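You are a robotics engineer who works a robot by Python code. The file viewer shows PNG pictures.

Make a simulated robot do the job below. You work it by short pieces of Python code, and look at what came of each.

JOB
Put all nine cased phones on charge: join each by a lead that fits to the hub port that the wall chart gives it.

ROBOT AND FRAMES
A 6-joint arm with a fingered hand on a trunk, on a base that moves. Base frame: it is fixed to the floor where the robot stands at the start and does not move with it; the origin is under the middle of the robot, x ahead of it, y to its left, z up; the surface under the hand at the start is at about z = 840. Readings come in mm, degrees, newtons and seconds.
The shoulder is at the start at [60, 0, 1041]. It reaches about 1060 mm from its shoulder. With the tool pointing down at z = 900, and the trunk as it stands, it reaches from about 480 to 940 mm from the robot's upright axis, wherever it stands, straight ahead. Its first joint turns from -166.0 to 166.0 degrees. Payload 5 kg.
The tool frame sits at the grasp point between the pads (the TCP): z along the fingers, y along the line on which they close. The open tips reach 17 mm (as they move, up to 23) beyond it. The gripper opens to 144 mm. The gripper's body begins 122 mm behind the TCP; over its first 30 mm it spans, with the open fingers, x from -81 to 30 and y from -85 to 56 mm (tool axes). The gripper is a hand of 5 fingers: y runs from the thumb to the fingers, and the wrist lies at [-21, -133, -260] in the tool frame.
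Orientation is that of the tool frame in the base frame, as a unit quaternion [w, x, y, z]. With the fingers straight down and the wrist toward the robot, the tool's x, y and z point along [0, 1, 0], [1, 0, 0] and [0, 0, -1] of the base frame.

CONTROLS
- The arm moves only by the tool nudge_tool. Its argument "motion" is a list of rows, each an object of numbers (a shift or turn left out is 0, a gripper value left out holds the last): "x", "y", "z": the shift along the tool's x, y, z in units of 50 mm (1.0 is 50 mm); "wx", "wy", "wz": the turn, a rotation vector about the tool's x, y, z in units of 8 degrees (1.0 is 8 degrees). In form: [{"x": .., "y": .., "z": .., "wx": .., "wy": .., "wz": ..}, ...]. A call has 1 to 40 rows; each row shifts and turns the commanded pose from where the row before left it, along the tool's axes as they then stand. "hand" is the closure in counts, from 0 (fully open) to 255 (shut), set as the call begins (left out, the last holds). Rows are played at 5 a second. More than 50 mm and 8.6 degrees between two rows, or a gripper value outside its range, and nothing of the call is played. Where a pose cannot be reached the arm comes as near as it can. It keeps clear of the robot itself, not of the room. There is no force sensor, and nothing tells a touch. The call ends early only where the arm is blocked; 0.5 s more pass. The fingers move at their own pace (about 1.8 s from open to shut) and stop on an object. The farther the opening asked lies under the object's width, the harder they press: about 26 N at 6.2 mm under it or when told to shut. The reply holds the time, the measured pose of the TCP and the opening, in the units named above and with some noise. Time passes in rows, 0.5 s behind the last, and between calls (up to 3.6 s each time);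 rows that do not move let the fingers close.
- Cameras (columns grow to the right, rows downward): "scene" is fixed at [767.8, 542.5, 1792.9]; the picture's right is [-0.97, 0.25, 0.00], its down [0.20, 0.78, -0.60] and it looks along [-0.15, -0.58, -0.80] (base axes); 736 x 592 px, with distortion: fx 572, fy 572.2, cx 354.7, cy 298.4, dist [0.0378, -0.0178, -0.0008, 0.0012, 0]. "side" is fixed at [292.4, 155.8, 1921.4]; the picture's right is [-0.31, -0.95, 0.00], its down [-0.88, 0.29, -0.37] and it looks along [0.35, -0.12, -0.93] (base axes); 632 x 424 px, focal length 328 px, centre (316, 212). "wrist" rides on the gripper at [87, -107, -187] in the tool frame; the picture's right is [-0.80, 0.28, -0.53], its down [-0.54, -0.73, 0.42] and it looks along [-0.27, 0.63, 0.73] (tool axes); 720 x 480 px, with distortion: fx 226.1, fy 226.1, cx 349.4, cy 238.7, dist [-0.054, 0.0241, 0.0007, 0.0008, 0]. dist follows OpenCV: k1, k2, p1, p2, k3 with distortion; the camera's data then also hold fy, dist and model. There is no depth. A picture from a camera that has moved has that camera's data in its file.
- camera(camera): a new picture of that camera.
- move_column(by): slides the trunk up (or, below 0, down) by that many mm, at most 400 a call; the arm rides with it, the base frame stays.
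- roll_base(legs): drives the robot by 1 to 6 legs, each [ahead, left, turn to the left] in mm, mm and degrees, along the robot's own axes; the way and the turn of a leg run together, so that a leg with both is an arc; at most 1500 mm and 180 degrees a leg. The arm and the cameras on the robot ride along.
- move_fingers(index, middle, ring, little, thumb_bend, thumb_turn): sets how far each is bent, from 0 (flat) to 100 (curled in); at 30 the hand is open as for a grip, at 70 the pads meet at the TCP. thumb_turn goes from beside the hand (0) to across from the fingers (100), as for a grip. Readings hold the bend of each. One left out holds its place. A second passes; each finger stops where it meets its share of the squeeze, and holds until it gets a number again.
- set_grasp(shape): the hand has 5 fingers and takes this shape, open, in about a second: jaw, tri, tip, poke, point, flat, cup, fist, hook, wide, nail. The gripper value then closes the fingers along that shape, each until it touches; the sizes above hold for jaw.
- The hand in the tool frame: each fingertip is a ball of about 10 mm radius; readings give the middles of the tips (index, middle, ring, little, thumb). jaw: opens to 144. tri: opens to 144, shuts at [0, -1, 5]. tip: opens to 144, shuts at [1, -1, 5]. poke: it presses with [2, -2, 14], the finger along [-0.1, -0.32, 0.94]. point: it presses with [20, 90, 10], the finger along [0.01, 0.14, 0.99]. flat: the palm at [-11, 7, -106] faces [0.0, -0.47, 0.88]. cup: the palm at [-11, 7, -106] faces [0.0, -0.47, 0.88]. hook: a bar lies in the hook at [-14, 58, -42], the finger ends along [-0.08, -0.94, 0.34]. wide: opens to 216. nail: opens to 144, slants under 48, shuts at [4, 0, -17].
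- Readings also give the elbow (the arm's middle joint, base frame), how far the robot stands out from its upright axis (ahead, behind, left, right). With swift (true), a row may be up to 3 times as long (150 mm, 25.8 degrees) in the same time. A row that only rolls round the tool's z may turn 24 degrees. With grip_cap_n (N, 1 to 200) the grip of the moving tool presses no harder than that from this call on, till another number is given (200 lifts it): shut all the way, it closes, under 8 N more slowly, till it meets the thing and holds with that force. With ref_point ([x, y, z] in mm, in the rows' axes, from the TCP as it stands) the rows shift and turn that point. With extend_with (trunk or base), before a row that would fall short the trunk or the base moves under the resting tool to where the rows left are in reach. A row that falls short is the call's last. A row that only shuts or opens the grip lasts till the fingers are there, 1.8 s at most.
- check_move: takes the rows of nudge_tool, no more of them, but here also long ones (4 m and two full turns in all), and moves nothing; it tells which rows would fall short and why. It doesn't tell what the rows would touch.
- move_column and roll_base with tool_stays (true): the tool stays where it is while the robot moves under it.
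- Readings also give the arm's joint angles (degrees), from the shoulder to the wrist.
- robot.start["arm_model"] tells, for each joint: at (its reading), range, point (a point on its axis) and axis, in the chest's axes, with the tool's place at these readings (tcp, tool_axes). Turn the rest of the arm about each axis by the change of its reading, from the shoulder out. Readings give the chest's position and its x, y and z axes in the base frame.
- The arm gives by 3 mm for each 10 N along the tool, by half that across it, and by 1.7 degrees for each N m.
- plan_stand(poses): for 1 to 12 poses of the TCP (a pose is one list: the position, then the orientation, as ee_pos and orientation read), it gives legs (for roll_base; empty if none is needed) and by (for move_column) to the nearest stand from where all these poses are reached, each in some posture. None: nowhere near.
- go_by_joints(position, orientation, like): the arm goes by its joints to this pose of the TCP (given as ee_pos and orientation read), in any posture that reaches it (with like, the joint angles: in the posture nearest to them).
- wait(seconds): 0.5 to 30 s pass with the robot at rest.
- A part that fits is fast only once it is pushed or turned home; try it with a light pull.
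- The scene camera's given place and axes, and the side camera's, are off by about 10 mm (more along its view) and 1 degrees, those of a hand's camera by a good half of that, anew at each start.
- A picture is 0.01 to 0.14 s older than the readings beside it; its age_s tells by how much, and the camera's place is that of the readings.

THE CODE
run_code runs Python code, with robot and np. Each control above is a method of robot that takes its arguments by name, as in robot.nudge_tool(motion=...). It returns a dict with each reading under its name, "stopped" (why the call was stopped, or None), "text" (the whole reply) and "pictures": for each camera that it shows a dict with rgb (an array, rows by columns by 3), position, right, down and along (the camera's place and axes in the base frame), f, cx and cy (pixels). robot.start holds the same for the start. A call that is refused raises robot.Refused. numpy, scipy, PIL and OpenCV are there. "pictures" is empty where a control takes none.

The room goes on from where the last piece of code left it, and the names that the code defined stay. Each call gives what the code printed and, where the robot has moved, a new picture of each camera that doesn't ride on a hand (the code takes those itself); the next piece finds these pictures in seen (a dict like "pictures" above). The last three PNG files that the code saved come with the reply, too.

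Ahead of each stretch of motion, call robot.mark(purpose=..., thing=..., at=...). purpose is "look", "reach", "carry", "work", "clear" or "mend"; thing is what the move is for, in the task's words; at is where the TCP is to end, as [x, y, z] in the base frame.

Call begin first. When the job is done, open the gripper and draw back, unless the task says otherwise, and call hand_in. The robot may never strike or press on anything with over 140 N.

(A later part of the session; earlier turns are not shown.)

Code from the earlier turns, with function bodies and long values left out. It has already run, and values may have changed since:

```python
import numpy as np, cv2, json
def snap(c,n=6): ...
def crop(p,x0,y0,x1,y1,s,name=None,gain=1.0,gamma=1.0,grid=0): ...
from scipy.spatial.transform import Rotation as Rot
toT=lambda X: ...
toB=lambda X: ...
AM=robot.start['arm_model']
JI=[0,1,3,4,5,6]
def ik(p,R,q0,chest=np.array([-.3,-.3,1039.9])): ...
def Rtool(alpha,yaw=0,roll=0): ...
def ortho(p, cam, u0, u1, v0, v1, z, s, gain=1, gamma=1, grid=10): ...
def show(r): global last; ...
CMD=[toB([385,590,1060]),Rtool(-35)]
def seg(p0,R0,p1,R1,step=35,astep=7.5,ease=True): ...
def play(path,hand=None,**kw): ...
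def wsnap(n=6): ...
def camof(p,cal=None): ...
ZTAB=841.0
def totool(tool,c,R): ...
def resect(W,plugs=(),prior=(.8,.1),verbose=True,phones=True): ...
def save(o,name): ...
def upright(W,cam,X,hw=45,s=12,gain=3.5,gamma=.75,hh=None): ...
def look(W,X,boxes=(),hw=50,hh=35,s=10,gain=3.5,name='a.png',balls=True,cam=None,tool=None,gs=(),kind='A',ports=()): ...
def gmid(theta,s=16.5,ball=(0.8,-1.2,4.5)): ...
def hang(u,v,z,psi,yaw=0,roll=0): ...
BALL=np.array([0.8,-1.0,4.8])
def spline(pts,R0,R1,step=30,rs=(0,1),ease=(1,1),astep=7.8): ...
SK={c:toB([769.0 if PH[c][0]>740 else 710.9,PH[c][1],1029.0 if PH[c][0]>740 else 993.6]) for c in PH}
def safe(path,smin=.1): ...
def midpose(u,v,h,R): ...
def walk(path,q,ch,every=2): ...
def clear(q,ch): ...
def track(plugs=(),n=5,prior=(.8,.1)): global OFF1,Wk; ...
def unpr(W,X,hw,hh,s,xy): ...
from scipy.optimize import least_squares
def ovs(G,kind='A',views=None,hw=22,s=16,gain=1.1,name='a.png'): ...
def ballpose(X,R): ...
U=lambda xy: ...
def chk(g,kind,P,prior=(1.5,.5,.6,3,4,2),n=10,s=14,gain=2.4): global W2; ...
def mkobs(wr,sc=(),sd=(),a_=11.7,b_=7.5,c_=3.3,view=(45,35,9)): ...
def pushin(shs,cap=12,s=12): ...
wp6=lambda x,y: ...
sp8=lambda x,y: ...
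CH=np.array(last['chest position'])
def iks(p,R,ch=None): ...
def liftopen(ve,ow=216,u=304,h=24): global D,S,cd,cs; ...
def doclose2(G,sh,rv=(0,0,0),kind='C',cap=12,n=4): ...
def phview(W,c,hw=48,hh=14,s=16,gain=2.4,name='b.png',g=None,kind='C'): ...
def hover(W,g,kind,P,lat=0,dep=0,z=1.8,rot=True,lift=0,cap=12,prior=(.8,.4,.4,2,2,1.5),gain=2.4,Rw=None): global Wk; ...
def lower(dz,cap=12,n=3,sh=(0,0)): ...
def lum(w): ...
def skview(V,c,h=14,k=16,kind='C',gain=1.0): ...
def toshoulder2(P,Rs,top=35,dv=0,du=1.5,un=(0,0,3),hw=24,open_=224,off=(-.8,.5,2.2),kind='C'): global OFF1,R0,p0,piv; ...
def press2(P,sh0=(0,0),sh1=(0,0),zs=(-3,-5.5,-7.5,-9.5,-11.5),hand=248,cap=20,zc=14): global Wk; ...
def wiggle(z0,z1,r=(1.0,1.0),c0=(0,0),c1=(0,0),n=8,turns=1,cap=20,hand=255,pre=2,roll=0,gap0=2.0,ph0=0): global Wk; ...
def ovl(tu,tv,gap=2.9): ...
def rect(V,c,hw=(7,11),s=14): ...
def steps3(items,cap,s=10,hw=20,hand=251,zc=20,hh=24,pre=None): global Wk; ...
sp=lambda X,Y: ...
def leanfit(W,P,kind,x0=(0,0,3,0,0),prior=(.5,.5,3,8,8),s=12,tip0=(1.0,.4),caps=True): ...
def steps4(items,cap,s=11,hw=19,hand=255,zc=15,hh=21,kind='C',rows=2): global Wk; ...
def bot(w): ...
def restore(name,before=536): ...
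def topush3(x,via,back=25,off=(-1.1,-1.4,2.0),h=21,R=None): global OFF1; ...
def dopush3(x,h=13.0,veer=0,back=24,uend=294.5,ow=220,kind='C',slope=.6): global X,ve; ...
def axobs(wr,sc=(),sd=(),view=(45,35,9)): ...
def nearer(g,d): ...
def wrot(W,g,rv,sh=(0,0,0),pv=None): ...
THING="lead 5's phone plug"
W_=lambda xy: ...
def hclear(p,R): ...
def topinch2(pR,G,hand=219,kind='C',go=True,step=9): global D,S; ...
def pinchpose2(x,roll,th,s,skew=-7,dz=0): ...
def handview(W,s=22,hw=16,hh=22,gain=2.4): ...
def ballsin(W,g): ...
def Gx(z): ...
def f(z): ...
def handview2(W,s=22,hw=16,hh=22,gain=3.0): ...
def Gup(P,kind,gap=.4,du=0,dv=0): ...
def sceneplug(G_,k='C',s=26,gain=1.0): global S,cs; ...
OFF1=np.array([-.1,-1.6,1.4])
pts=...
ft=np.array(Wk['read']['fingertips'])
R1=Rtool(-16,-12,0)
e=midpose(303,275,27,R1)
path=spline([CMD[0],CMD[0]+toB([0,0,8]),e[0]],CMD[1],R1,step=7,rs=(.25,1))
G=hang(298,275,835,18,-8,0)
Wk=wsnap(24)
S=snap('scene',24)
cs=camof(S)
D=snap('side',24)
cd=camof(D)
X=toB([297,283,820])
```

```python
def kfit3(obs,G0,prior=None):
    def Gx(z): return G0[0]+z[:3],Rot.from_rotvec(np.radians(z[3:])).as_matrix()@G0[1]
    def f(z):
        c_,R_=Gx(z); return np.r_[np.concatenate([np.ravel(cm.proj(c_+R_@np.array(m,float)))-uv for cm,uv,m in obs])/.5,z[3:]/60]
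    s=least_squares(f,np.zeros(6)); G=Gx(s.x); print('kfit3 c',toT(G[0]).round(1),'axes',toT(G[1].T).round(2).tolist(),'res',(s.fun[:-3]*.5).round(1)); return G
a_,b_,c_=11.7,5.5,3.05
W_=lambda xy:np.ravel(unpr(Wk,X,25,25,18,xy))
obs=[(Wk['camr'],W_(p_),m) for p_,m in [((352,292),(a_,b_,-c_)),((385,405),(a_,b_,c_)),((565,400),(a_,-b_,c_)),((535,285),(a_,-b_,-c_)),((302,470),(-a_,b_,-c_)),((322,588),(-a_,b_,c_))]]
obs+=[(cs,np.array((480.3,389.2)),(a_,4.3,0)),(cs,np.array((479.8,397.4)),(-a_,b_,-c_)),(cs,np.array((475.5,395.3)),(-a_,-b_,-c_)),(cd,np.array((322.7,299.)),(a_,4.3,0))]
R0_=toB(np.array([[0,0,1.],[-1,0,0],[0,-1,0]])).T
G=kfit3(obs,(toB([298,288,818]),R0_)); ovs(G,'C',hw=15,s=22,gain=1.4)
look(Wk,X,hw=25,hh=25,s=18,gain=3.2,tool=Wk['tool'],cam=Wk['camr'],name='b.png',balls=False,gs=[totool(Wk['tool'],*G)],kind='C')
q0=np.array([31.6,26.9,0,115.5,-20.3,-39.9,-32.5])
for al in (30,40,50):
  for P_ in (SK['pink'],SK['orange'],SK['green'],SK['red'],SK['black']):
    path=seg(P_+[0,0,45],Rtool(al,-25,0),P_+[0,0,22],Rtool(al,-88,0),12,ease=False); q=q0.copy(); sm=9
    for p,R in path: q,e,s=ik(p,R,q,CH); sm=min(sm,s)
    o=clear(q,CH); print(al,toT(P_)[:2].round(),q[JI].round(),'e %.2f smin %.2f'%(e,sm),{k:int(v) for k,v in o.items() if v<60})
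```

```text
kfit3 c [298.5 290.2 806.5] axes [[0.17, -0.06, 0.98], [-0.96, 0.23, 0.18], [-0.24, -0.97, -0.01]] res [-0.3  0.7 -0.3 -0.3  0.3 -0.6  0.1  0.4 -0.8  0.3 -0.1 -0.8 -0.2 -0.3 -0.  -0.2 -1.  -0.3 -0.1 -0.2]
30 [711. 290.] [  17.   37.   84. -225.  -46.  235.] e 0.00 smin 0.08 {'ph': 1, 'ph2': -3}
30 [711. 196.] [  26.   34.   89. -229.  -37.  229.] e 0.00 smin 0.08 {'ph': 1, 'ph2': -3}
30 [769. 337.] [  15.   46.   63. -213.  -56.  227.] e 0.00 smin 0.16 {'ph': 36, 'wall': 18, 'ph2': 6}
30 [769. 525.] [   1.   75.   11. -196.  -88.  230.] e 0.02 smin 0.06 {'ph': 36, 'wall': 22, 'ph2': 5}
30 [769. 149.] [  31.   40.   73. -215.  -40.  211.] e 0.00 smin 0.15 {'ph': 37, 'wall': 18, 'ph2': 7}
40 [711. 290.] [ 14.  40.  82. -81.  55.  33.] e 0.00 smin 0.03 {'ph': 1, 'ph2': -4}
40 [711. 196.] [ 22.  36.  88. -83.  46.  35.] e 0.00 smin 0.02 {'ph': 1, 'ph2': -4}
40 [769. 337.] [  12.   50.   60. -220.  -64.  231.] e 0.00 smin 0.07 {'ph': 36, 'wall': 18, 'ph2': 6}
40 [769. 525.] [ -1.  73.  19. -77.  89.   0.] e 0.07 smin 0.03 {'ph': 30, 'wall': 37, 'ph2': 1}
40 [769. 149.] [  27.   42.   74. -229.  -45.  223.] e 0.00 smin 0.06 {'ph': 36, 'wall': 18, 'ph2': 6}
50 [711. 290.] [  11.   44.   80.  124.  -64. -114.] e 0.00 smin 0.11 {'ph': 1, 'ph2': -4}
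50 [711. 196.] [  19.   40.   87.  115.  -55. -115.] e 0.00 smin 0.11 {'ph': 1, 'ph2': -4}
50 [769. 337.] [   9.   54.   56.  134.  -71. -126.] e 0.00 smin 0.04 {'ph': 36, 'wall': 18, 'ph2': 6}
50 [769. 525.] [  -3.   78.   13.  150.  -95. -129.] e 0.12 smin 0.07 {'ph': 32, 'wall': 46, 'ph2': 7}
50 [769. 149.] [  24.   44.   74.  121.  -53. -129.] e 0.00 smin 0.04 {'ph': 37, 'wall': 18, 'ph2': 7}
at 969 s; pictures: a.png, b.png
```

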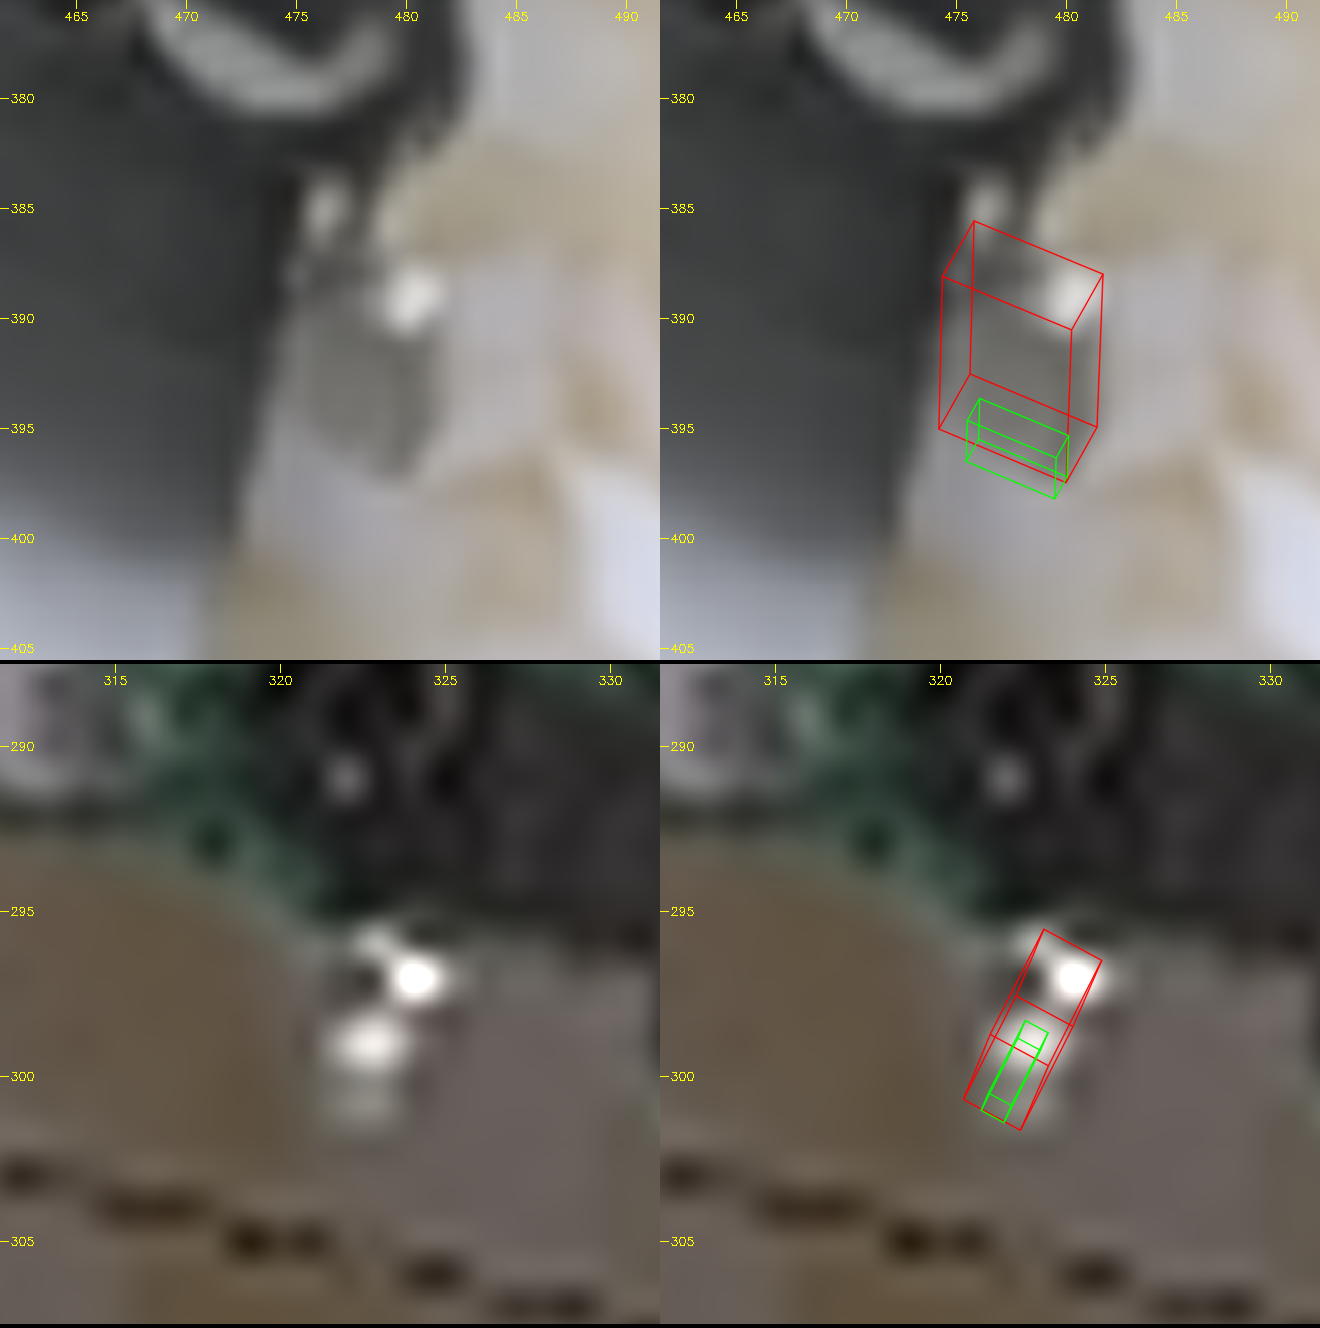

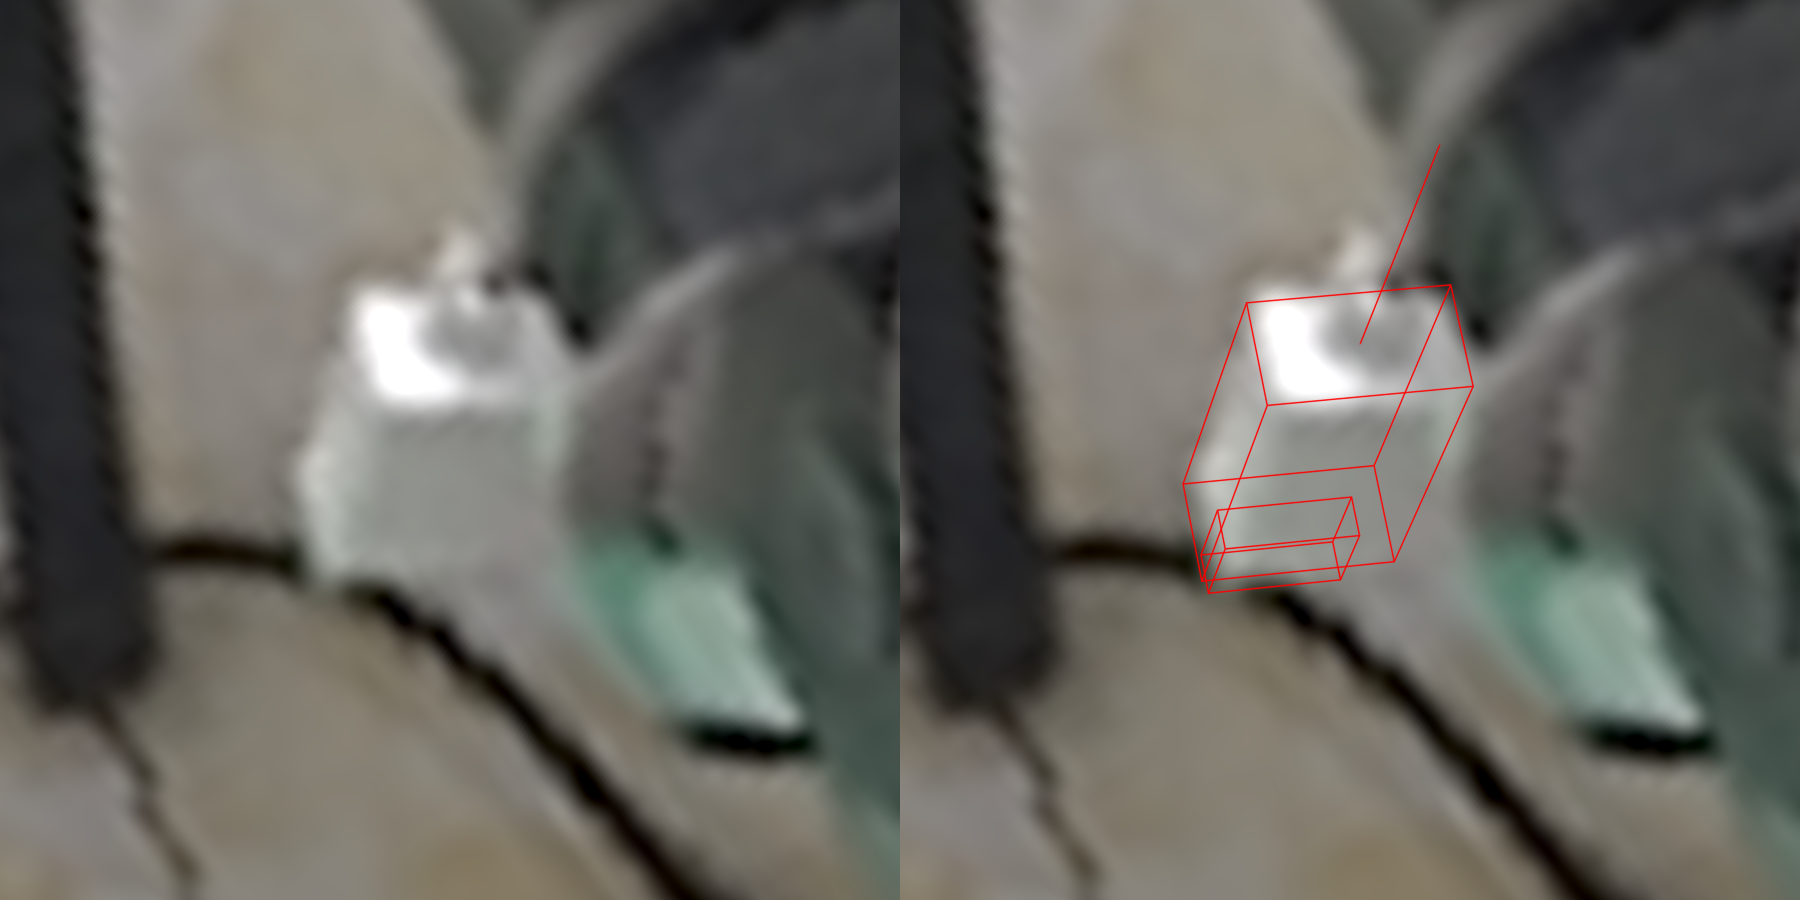

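```python
print(last['trunk travel left (down, up)'],toT(np.array(last['chest position'])),last['stands out'])
def facepose(G,th,s=12.5,dy=0):
    ex=G[1][:,0]; y=-G[1][:,2] if toT(G[1][:,2])[1]<0 else G[1][:,2]; Rg=np.array([ex,y,np.cross(ex,y)]).T
    g=gmid(th,s,BALL); R=Rg@g[1].T; return G[0]+Rg[:,2]*dy-R@g[0]-toB(OFF1),R
OFF1=np.array([0,-1.4,1.8])
for th in (10,18,26,34):
    p,R=facepose(G,th,14,dy=1.5); print('th',th,toT(p).round(),toT(R[:,2]).round(2),hclear(p,R))
    for dz in (0,100,200):
        ch=np.array(last['chest position'])+[0,0,dz]; q=np.array(last['joint angles'],float)
        for pp,RR in seg(CMD[0],CMD[1],p,R,8,ease=False): q,e,s=ik(pp,RR,q,ch)
        print('   ',dz,q[JI].round(),'e%.2f s%.2f'%(e,s),{k:int(v) for k,v in clear(q,ch).items() if v<100})
save(upright(Wk,Wk['camr'],toB([309,270,830]),hw=90,hh=70,s=6,gain=3)[0],'a.png')
o=ortho(S,cs,280,680,180,420,843,3.5,grid=20); o2=ortho(D,cd,280,680,180,420,843,3.5,grid=20); save(np.hstack([o,o2]),'b.png')
```

```text
[-580.0, 10.0] [ -67.532  196.884 1169.7  ] [465.0, 319.0, 319.0, 360.0]
th 10 [298. 293. 812.] [-0.    0.01 -1.  ] {0: np.float64(-3.5), 1: np.float64(-7.0), 3: np.float64(1.1), 4: np.float64(6.9), 8: np.float64(4.7)}
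    0 [ 47.  28. 141. -93. -46.  30.] e0.00 s0.27 {'slab': -6}
    100 [ 47.  47. 134. -77. -44.  10.] e0.00 s0.25 {'slab': -6}
    200 [ 47.  65. 123. -68. -45.  -2.] e0.00 s0.25 {'slab': -6}
th 18 [298. 293. 812.] [ 0.13 -0.02 -0.99] {0: np.float64(-2.8), 1: np.float64(-3.0), 3: np.float64(3.0), 8: np.float64(8.8)}
    0 [ 47.  25. 147. -78. -44.  11.] e0.00 s0.24 {'slab': -2}
    100 [ 47.  47. 140. -61. -46. -10.] e0.00 s0.25 {'slab': -2}
    200 [ 47.  66. 128. -52. -50. -20.] e0.00 s0.27 {'slab': -2}
th 26 [297. 293. 812.] [ 0.26 -0.05 -0.96] {0: np.float64(-2.1), 1: np.float64(0.9), 3: np.float64(4.0)}
    0 [ 47.  25. 153. -62. -46.  -9.] e0.00 s0.23 {'slab': -2}
    100 [ 47.  48. 144. -45. -53. -27.] e0.00 s0.27 {'slab': -2}
    200 [ 47.  68. 132. -38. -58. -34.] e0.00 s0.29 {'slab': -2}
th 34 [296. 293. 812.] [ 0.39 -0.08 -0.92] {0: np.float64(-1.5), 1: np.float64(4.5), 3: np.float64(4.5)}
    0 [ 47.  27. 157. -45. -53. -26.] e0.00 s0.24 {'slab': -1}
    100 [ 47.  52. 147. -31. -64. -39.] e0.00 s0.27 {'slab': -1}
    200 [ 47.  72. 134. -26. -69. -43.] e0.00 s0.29 {'slab': -1}
at 969 s; pictures: a.png, b.png
```

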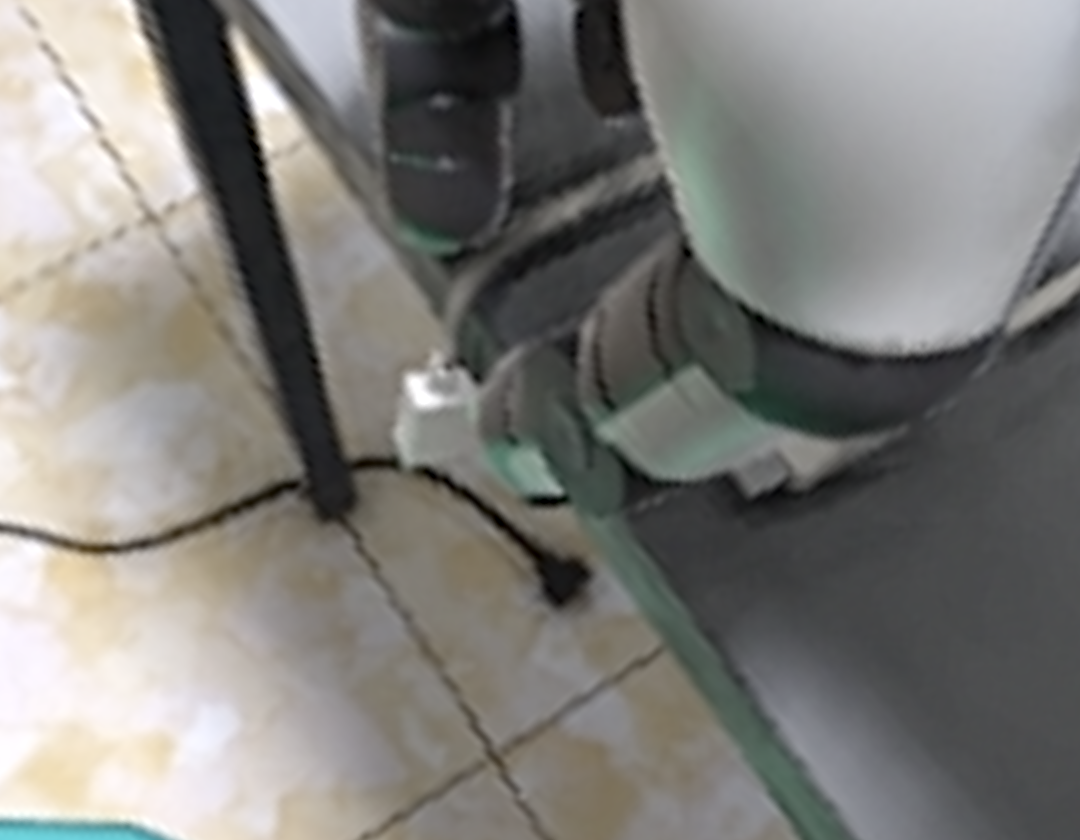

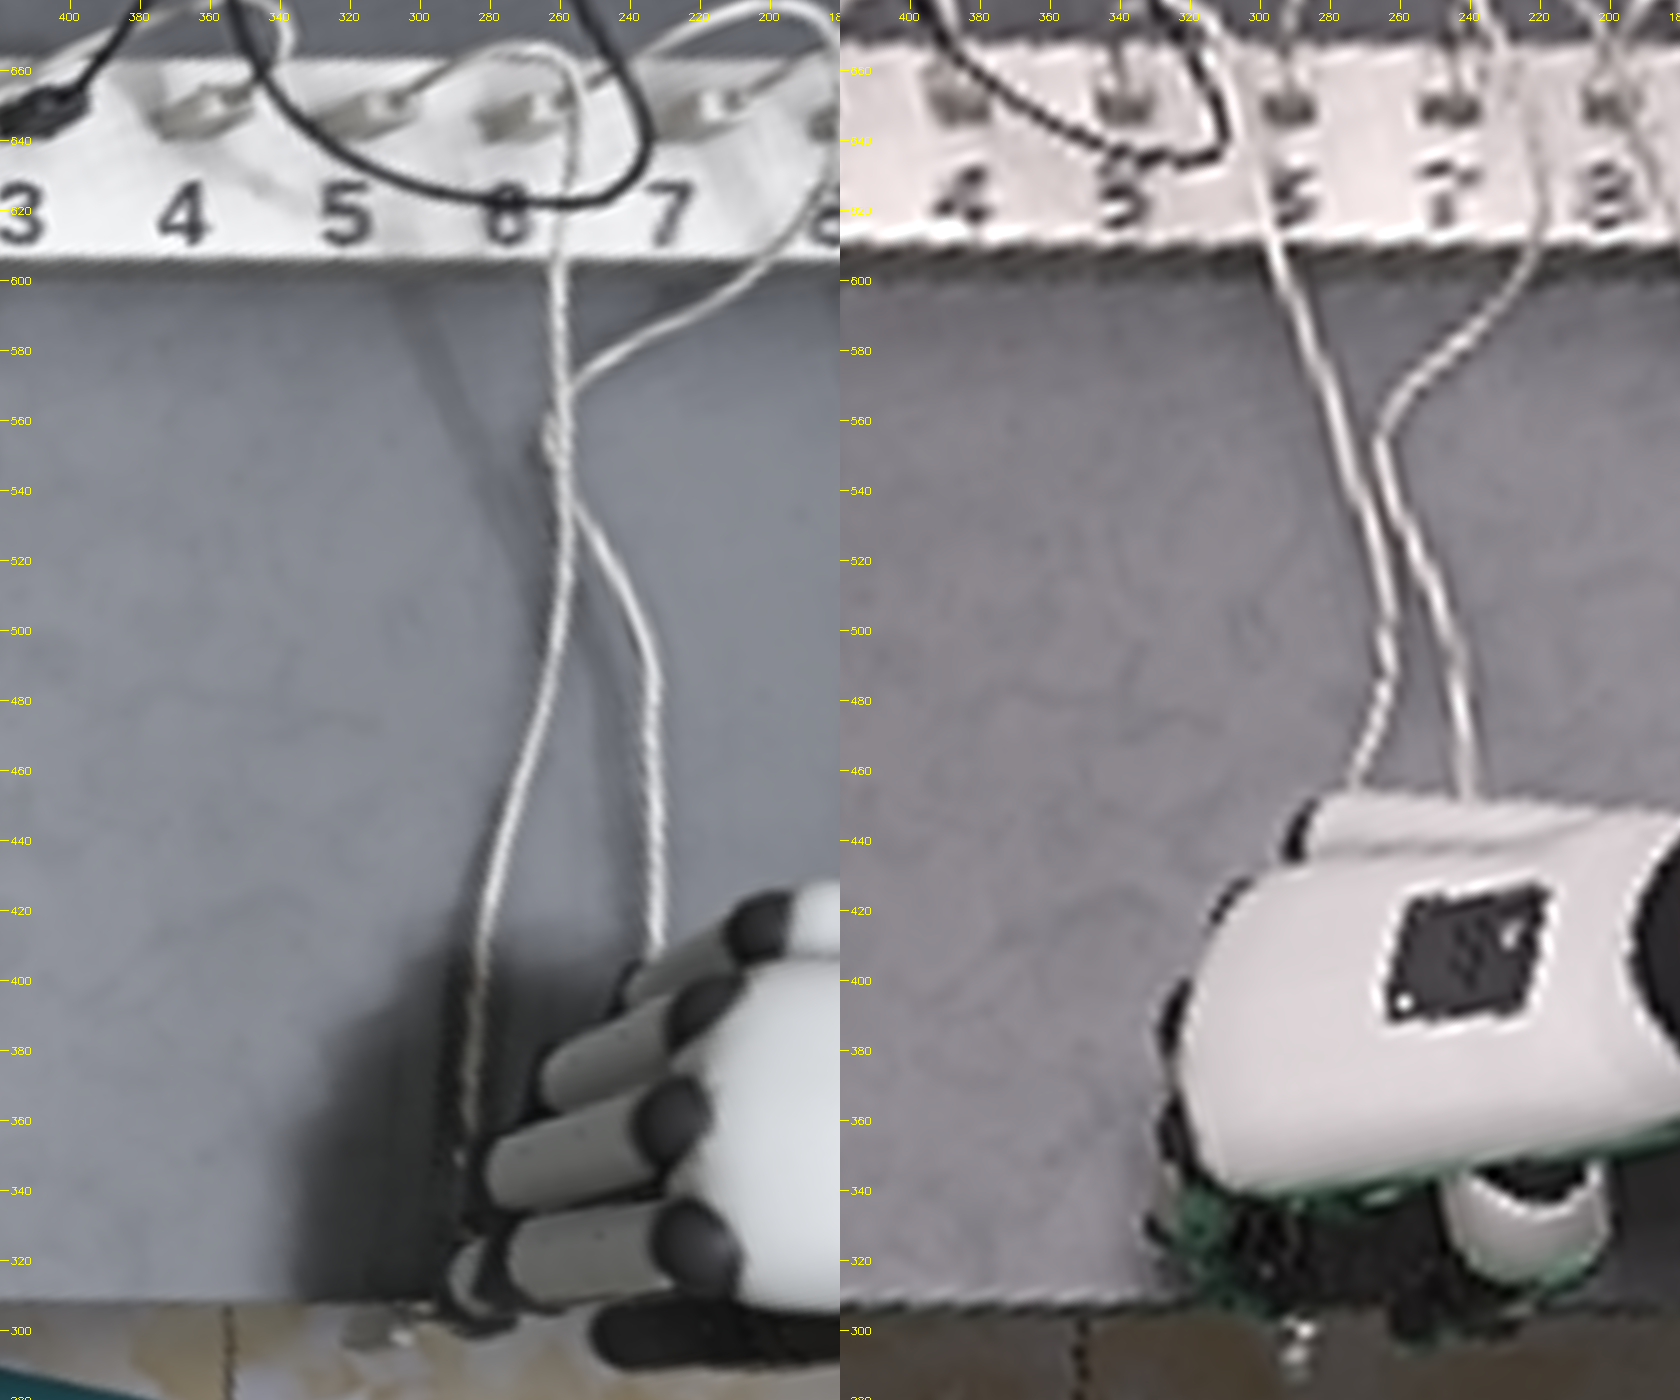

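```python
OFF1=np.array([0,-1.4,1.8])
R=Rtool(-8,0,-4); e=midpose(338,290,19,R)
path=spline([CMD[0],e[0]+toB([-8,-3,8]),e[0]],CMD[1],R,step=14,rs=(0,.9))
robot.mark(purpose='mend',thing=THING,at=list(e[0]))
play(safe(path+[path[-1]]),hand=253,grip_cap_n=8)
track(n=10); S=snap('scene',10); cs=camof(S)
ft=np.array(Wk['read']['fingertips']); print('balls',toT(Wk['tool'][0]+Wk['tool'][1]@ft[0]),toT(Wk['tool'][0]+Wk['tool'][1]@ft[4]))
save(ortho(Wk,Wk['camr'],285,385,250,330,843,9,gain=3.2,gamma=.8,grid=10),'a.png')
```

```text
rows 5 jstep 3 smin 0.39 [  40.   25.  126. -121.  -62.   66.] [  46.   26.  129. -117.  -58.   70.] cam z 1067
t 970.1 T [340.028 290.732 863.5  ] alpha -8.2 y [-0.003  0.998 -0.069] w 0.0 stop None q [40.1, 26.0, 0.0, 125.6, -120.8, -58.3, 66.1] chest [50.4, 202.1, 1169.7]
   n 5 cmd [339.163 292.724 862.803] meas-cmd [ 0.865 -1.992  0.697] rot [0.044 0.168 0.179] tips [1.9, 6.4, 6.2] [0.3, -9.8, 5.4]
resect n 18 1 cost 15/46 d [-0.641 -0.092  1.606 -0.037  0.023  0.019] tool [340.007 291.403 863.711] -cmd [ 0.844 -1.321  0.909] rot [0.039 0.156 0.115]
balls [337.234 297.377 857.415] [338.966 281.258 859.098]
at 976 s; pictures: scene, side, a.png
```

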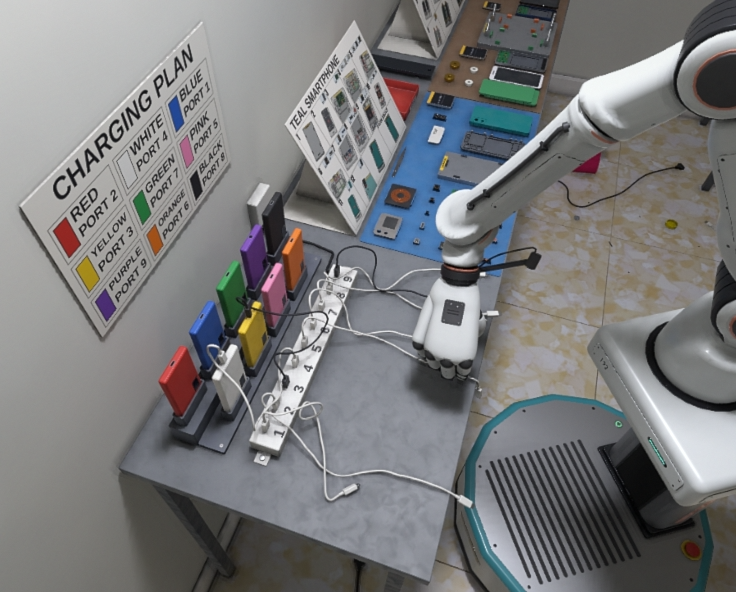

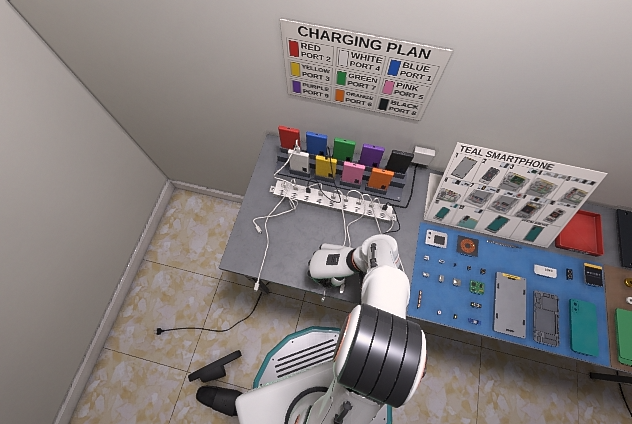

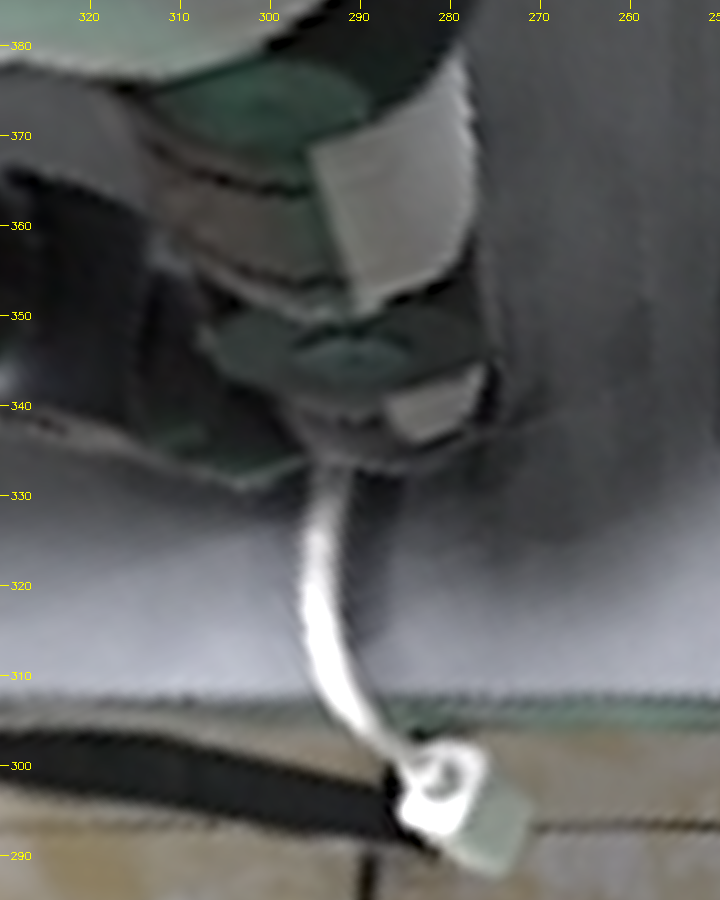

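```python
p,R=CMD[0].copy(),CMD[1].copy()
path=[(p+toB(s_),R) for s_ in [(0,-3.3,0),(0,-3.5,-3.2),(0,-3.5,-5.4),(0,-3.5,-5.4),(6,-3.8,-5.4),(14,-4.2,-5.4),(22,-4.6,-5.4),(30,-5,-5.4),(36,-5.3,-5.4),(36,-5.3,-5.4)]]
robot.mark(purpose='mend',thing=THING,at=list(path[-1][0]))
play(safe(path))
track(n=10); S=snap('scene',10); cs=camof(S)
ft=np.array(Wk['read']['fingertips']); print('balls',toT(Wk['tool'][0]+Wk['tool'][1]@ft[0]),toT(Wk['tool'][0]+Wk['tool'][1]@ft[4]))
save(np.hstack([ortho(Wk,Wk['camr'],275,385,250,330,844,9,gain=2.6,gamma=.8,grid=10),ortho(S,cs,275,385,250,330,844,9,gain=1.1,grid=10)]),'a.png')
```

```text
rows 10 jstep 1 smin 0.39 [  40.   26.  119. -121.  -60.   65.] [  41.   30.  126. -121.  -57.   68.] cam z 1062
t 978.6 T [375.407 285.743 857.6  ] alpha -8.3 y [-0.003  0.998 -0.068] w 0.0 stop None q [40.1, 30.4, 0.0, 118.9, -121.5, -60.5, 68.9] chest [50.5, 202.0, 1169.7]
   n 10 cmd [375.163 287.424 857.403] meas-cmd [ 0.244 -1.681  0.197] rot [0.122 0.309 0.169] tips [1.9, 6.4, 6.2] [0.3, -9.8, 5.4]
resect n 18 2 cost 26/53 d [-0.182 -0.784  0.268 -0.036  0.018 -0.015] tool [374.798 286.323 858.476] -cmd [-0.366 -1.101  1.074] rot [0.046 0.137 0.09 ]
balls [372.029 292.299 852.18 ] [373.754 276.179 853.861]
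at 985 s; pictures: scene, side, a.png
```

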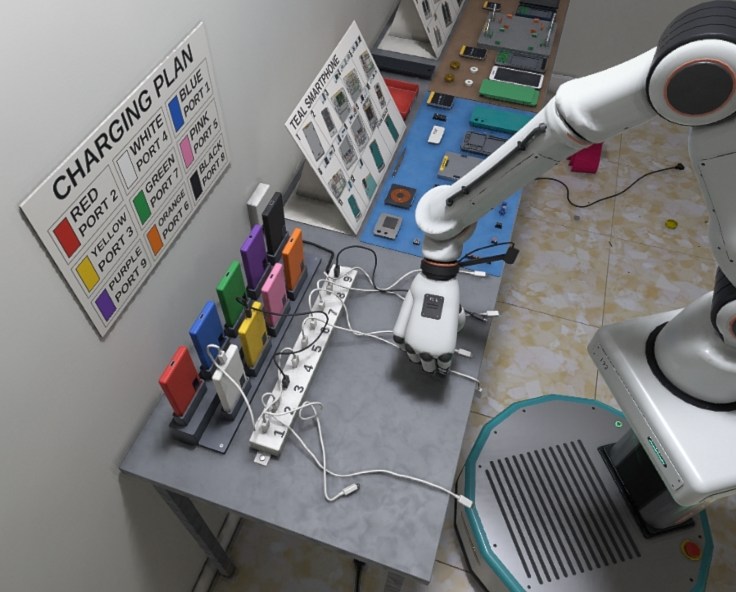

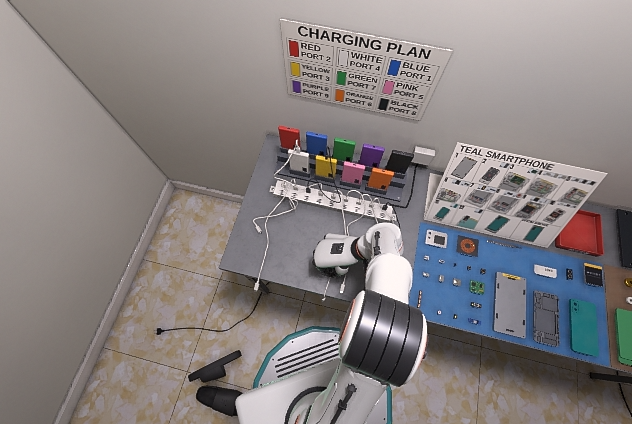

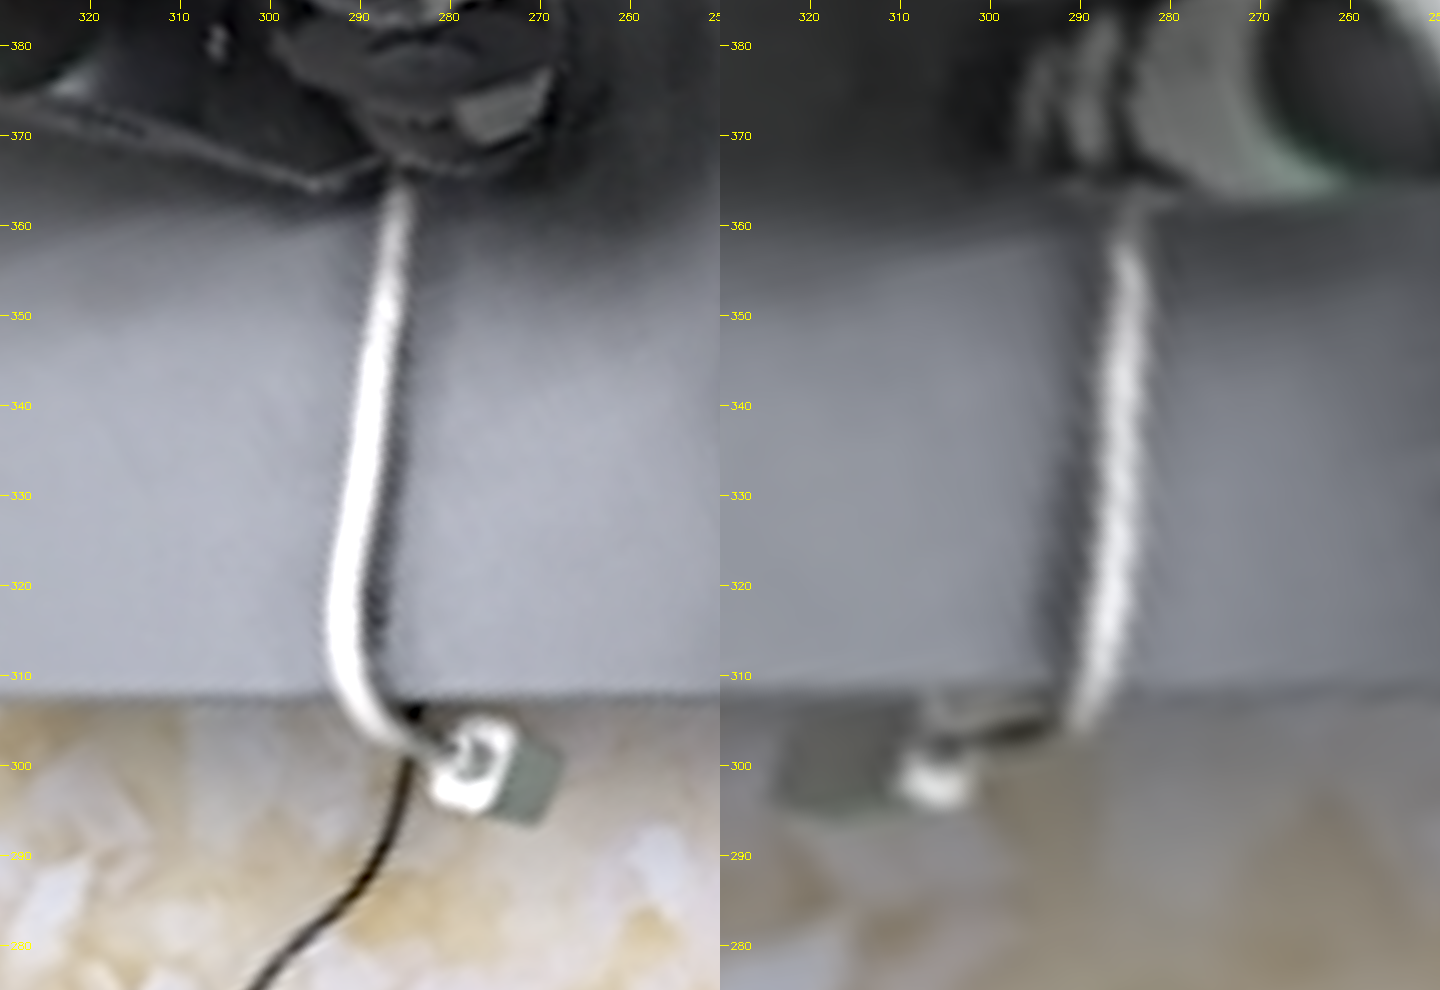

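```python
p,R=CMD[0].copy(),CMD[1].copy()
path=[(p+toB(s_),R) for s_ in [(0,0,3.5),(-3,-7,3.5),(-4,-7,.5),(-4,-7,-2.6),(-4,-7,-2.6),(2,-7,-2.6),(10,-7,-2.6),(18,-7,-2.6),(26,-7,-2.6),(32,-7,-2.6),(32,-7,-2.6)]]
robot.mark(purpose='mend',thing=THING,at=list(path[-1][0]))
play(safe(path))
track(n=10); S=snap('scene',10); cs=camof(S)
ft=np.array(Wk['read']['fingertips']); print('balls',toT(Wk['tool'][0]+Wk['tool'][1]@ft[0]),toT(Wk['tool'][0]+Wk['tool'][1]@ft[4]))
save(np.hstack([ortho(Wk,Wk['camr'],275,415,250,330,844,8,gain=2.4,gamma=.8,grid=10),ortho(S,cs,275,415,250,330,844,8,gain=1.1,grid=10)]),'a.png')
```

```text
rows 11 jstep 2 smin 0.39 [  40.   30.  113. -122.  -62.   67.] [  41.   34.  120. -122.  -60.   71.] cam z 1059
t 987.4 T [405.956 280.489 856.6  ] alpha -8.3 y [-0.005  0.998 -0.066] w 0.0 stop None q [40.5, 33.9, 0.0, 112.7, -122.3, -63.4, 71.9] chest [50.3, 202.1, 1169.7]
   n 11 cmd [407.163 280.424 854.803] meas-cmd [-1.208  0.065  1.797] rot [0.238 0.348 0.269] tips [2.2, 4.7, 5.1] [0.3, -9.8, 5.4]
resect n 17 2 cost 15/65 d [ 0.14  -0.43   0.384 -0.027  0.023  0.068] tool [405.881 279.364 857.356] -cmd [-1.282 -1.06   2.554] rot [0.144 0.417 0.246]
balls [402.938 283.722 852.328] [404.843 269.225 852.729]
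at 987 s; pictures: scene, side, a.png
```

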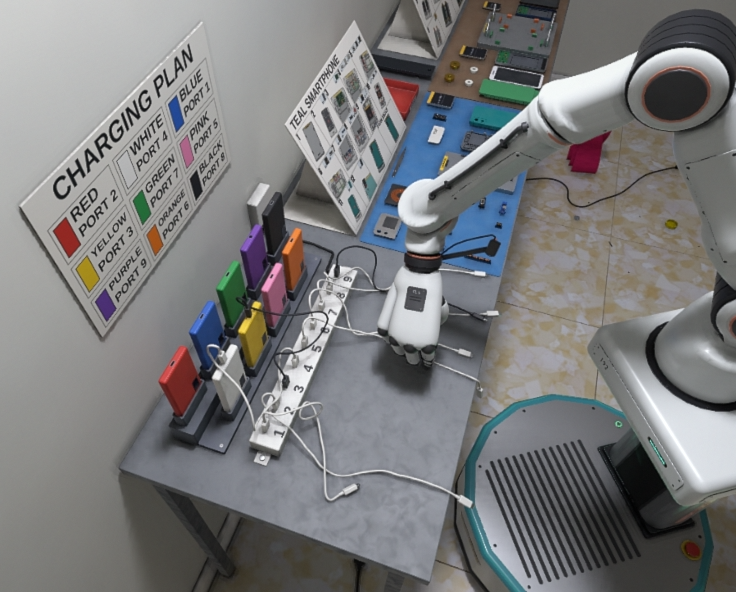

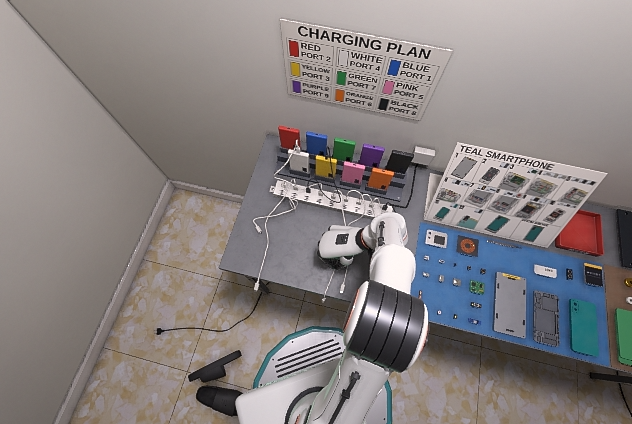

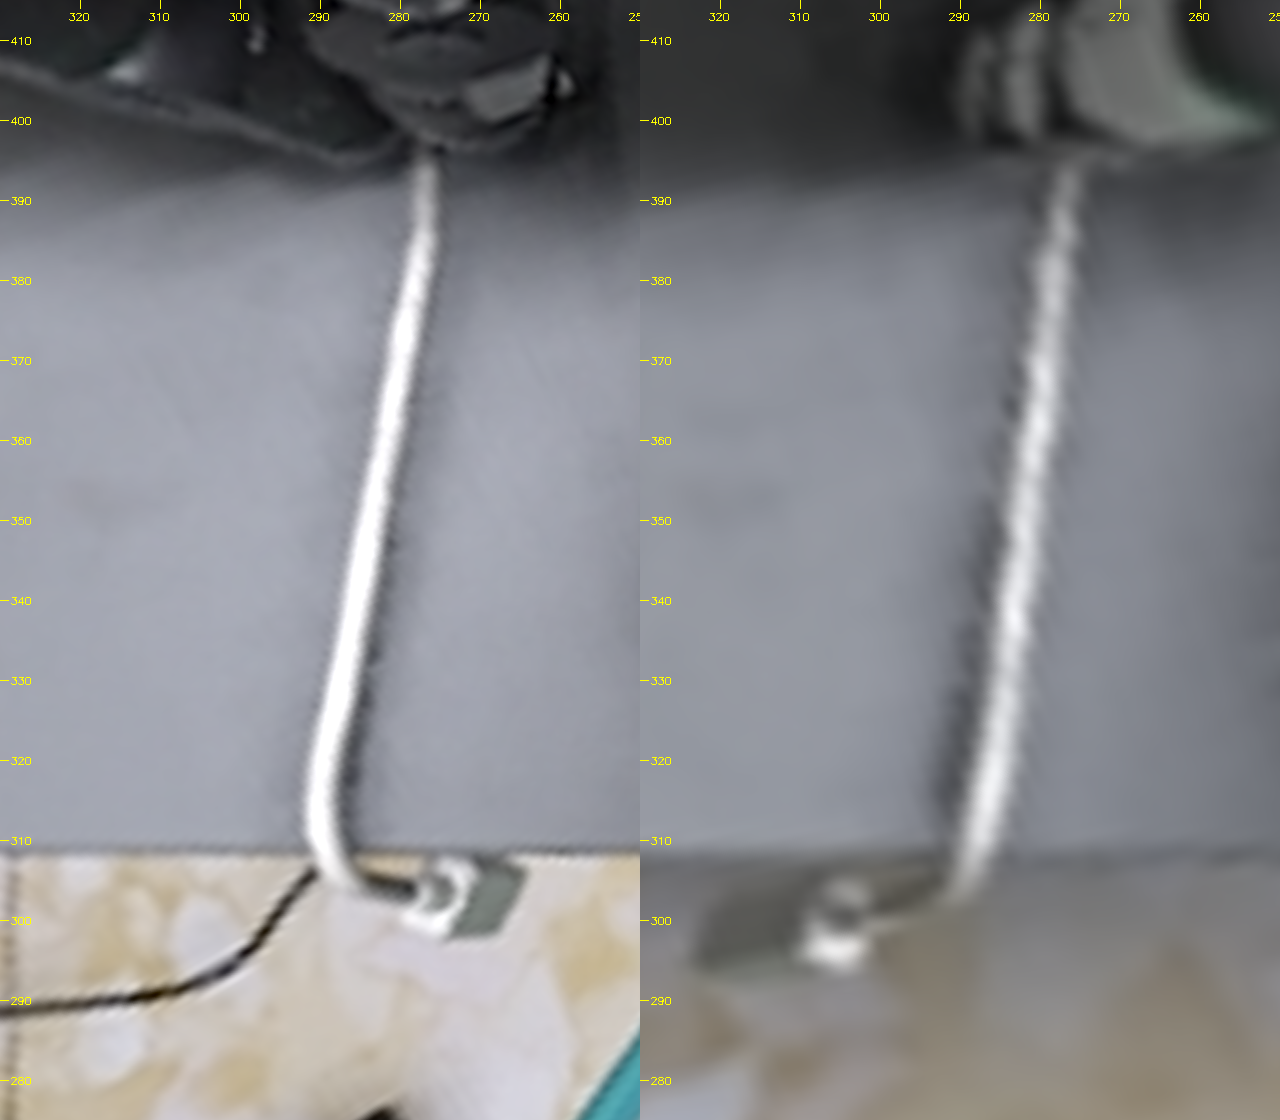

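```python
OFF1=np.array([-.3,-1.2,1.2])
R=Rtool(-8,0,-12); IDX=np.array([1.3,20,6.0])
def idxpose(u,v,h,R): return toB([u,v,ZTAB+h])-R@IDX-toB(OFF1),R
e=idxpose(372,279,21,R)
path=[(CMD[0]+[0,0,6],CMD[1])]+spline([CMD[0]+[0,0,6],CMD[0]+toB([-8,-4,13]),e[0]],CMD[1],R,step=14,rs=(0,.9))
robot.mark(purpose='mend',thing=THING,at=list(e[0]))
play(safe(path[:2])); play(safe(path[2:]+[path[-1]]),hand=217)
track(n=10); S=snap('scene',10); cs=camof(S)
ft=np.array(Wk['read']['fingertips']); print('balls',toT(Wk['tool'][0]+Wk['tool'][1]@ft[0]),toT(Wk['tool'][0]+Wk['tool'][1]@ft[4]))
save(np.hstack([ortho(Wk,Wk['camr'],275,415,240,320,843,8,gain=2.6,gamma=.8,grid=10),ortho(S,cs,275,415,240,320,843,8,gain=1.1,grid=10)]),'a.png')
```

```text
rows 2 jstep 2 smin 0.39 [  40.   32.  113. -124.  -63.   72.] [  40.   33.  114. -122.  -62.   73.] cam z 1065
t 988.2 T [402.458 278.347 868.2  ] alpha -8.2 y [-0.003  0.996 -0.094] w 0.0 stop None q [40.0, 31.3, 0.0, 114.3, -124.1, -62.5, 73.6] chest [50.4, 202.1, 1169.6]
   n 2 cmd [401.69  277.756 866.174] meas-cmd [0.769 0.591 2.026] rot [0.142 0.224 0.133] tips [2.1, 5.3, 6.1] [0.3, -9.8, 5.4]
   rows 4 jstep 3 smin 0.39 [  38.   27.  117. -132.  -59.   75.] [  39.   29.  120. -128.  -56.   77.] cam z 1081
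t 989.5 T [374.466 262.152 871.1  ] alpha -8.2 y [-0.002  0.979 -0.205] w 21.9 stop None q [38.7, 26.4, 0.0, 120.0, -131.4, -56.8, 76.8] chest [50.4, 202.1, 1169.7]
   n 4 cmd [374.422 261.835 870.593] meas-cmd [0.044 0.317 0.507] rot [0.162 0.046 0.095] tips [0.2, 19.5, 5.2] [-0.2, -22.1, 3.8]
resect n 18 3 cost 24/67 d [ 0.412 -0.138 -0.164 -0.038  0.022  0.093] tool [373.807 261.018 871.785] -cmd [-0.616 -0.816  1.192] rot [0.229 0.035 0.021]
balls [372.873 279.063 862.794] [373.484 238.61  872.582]
at 990 s; pictures: scene, side, a.png
```

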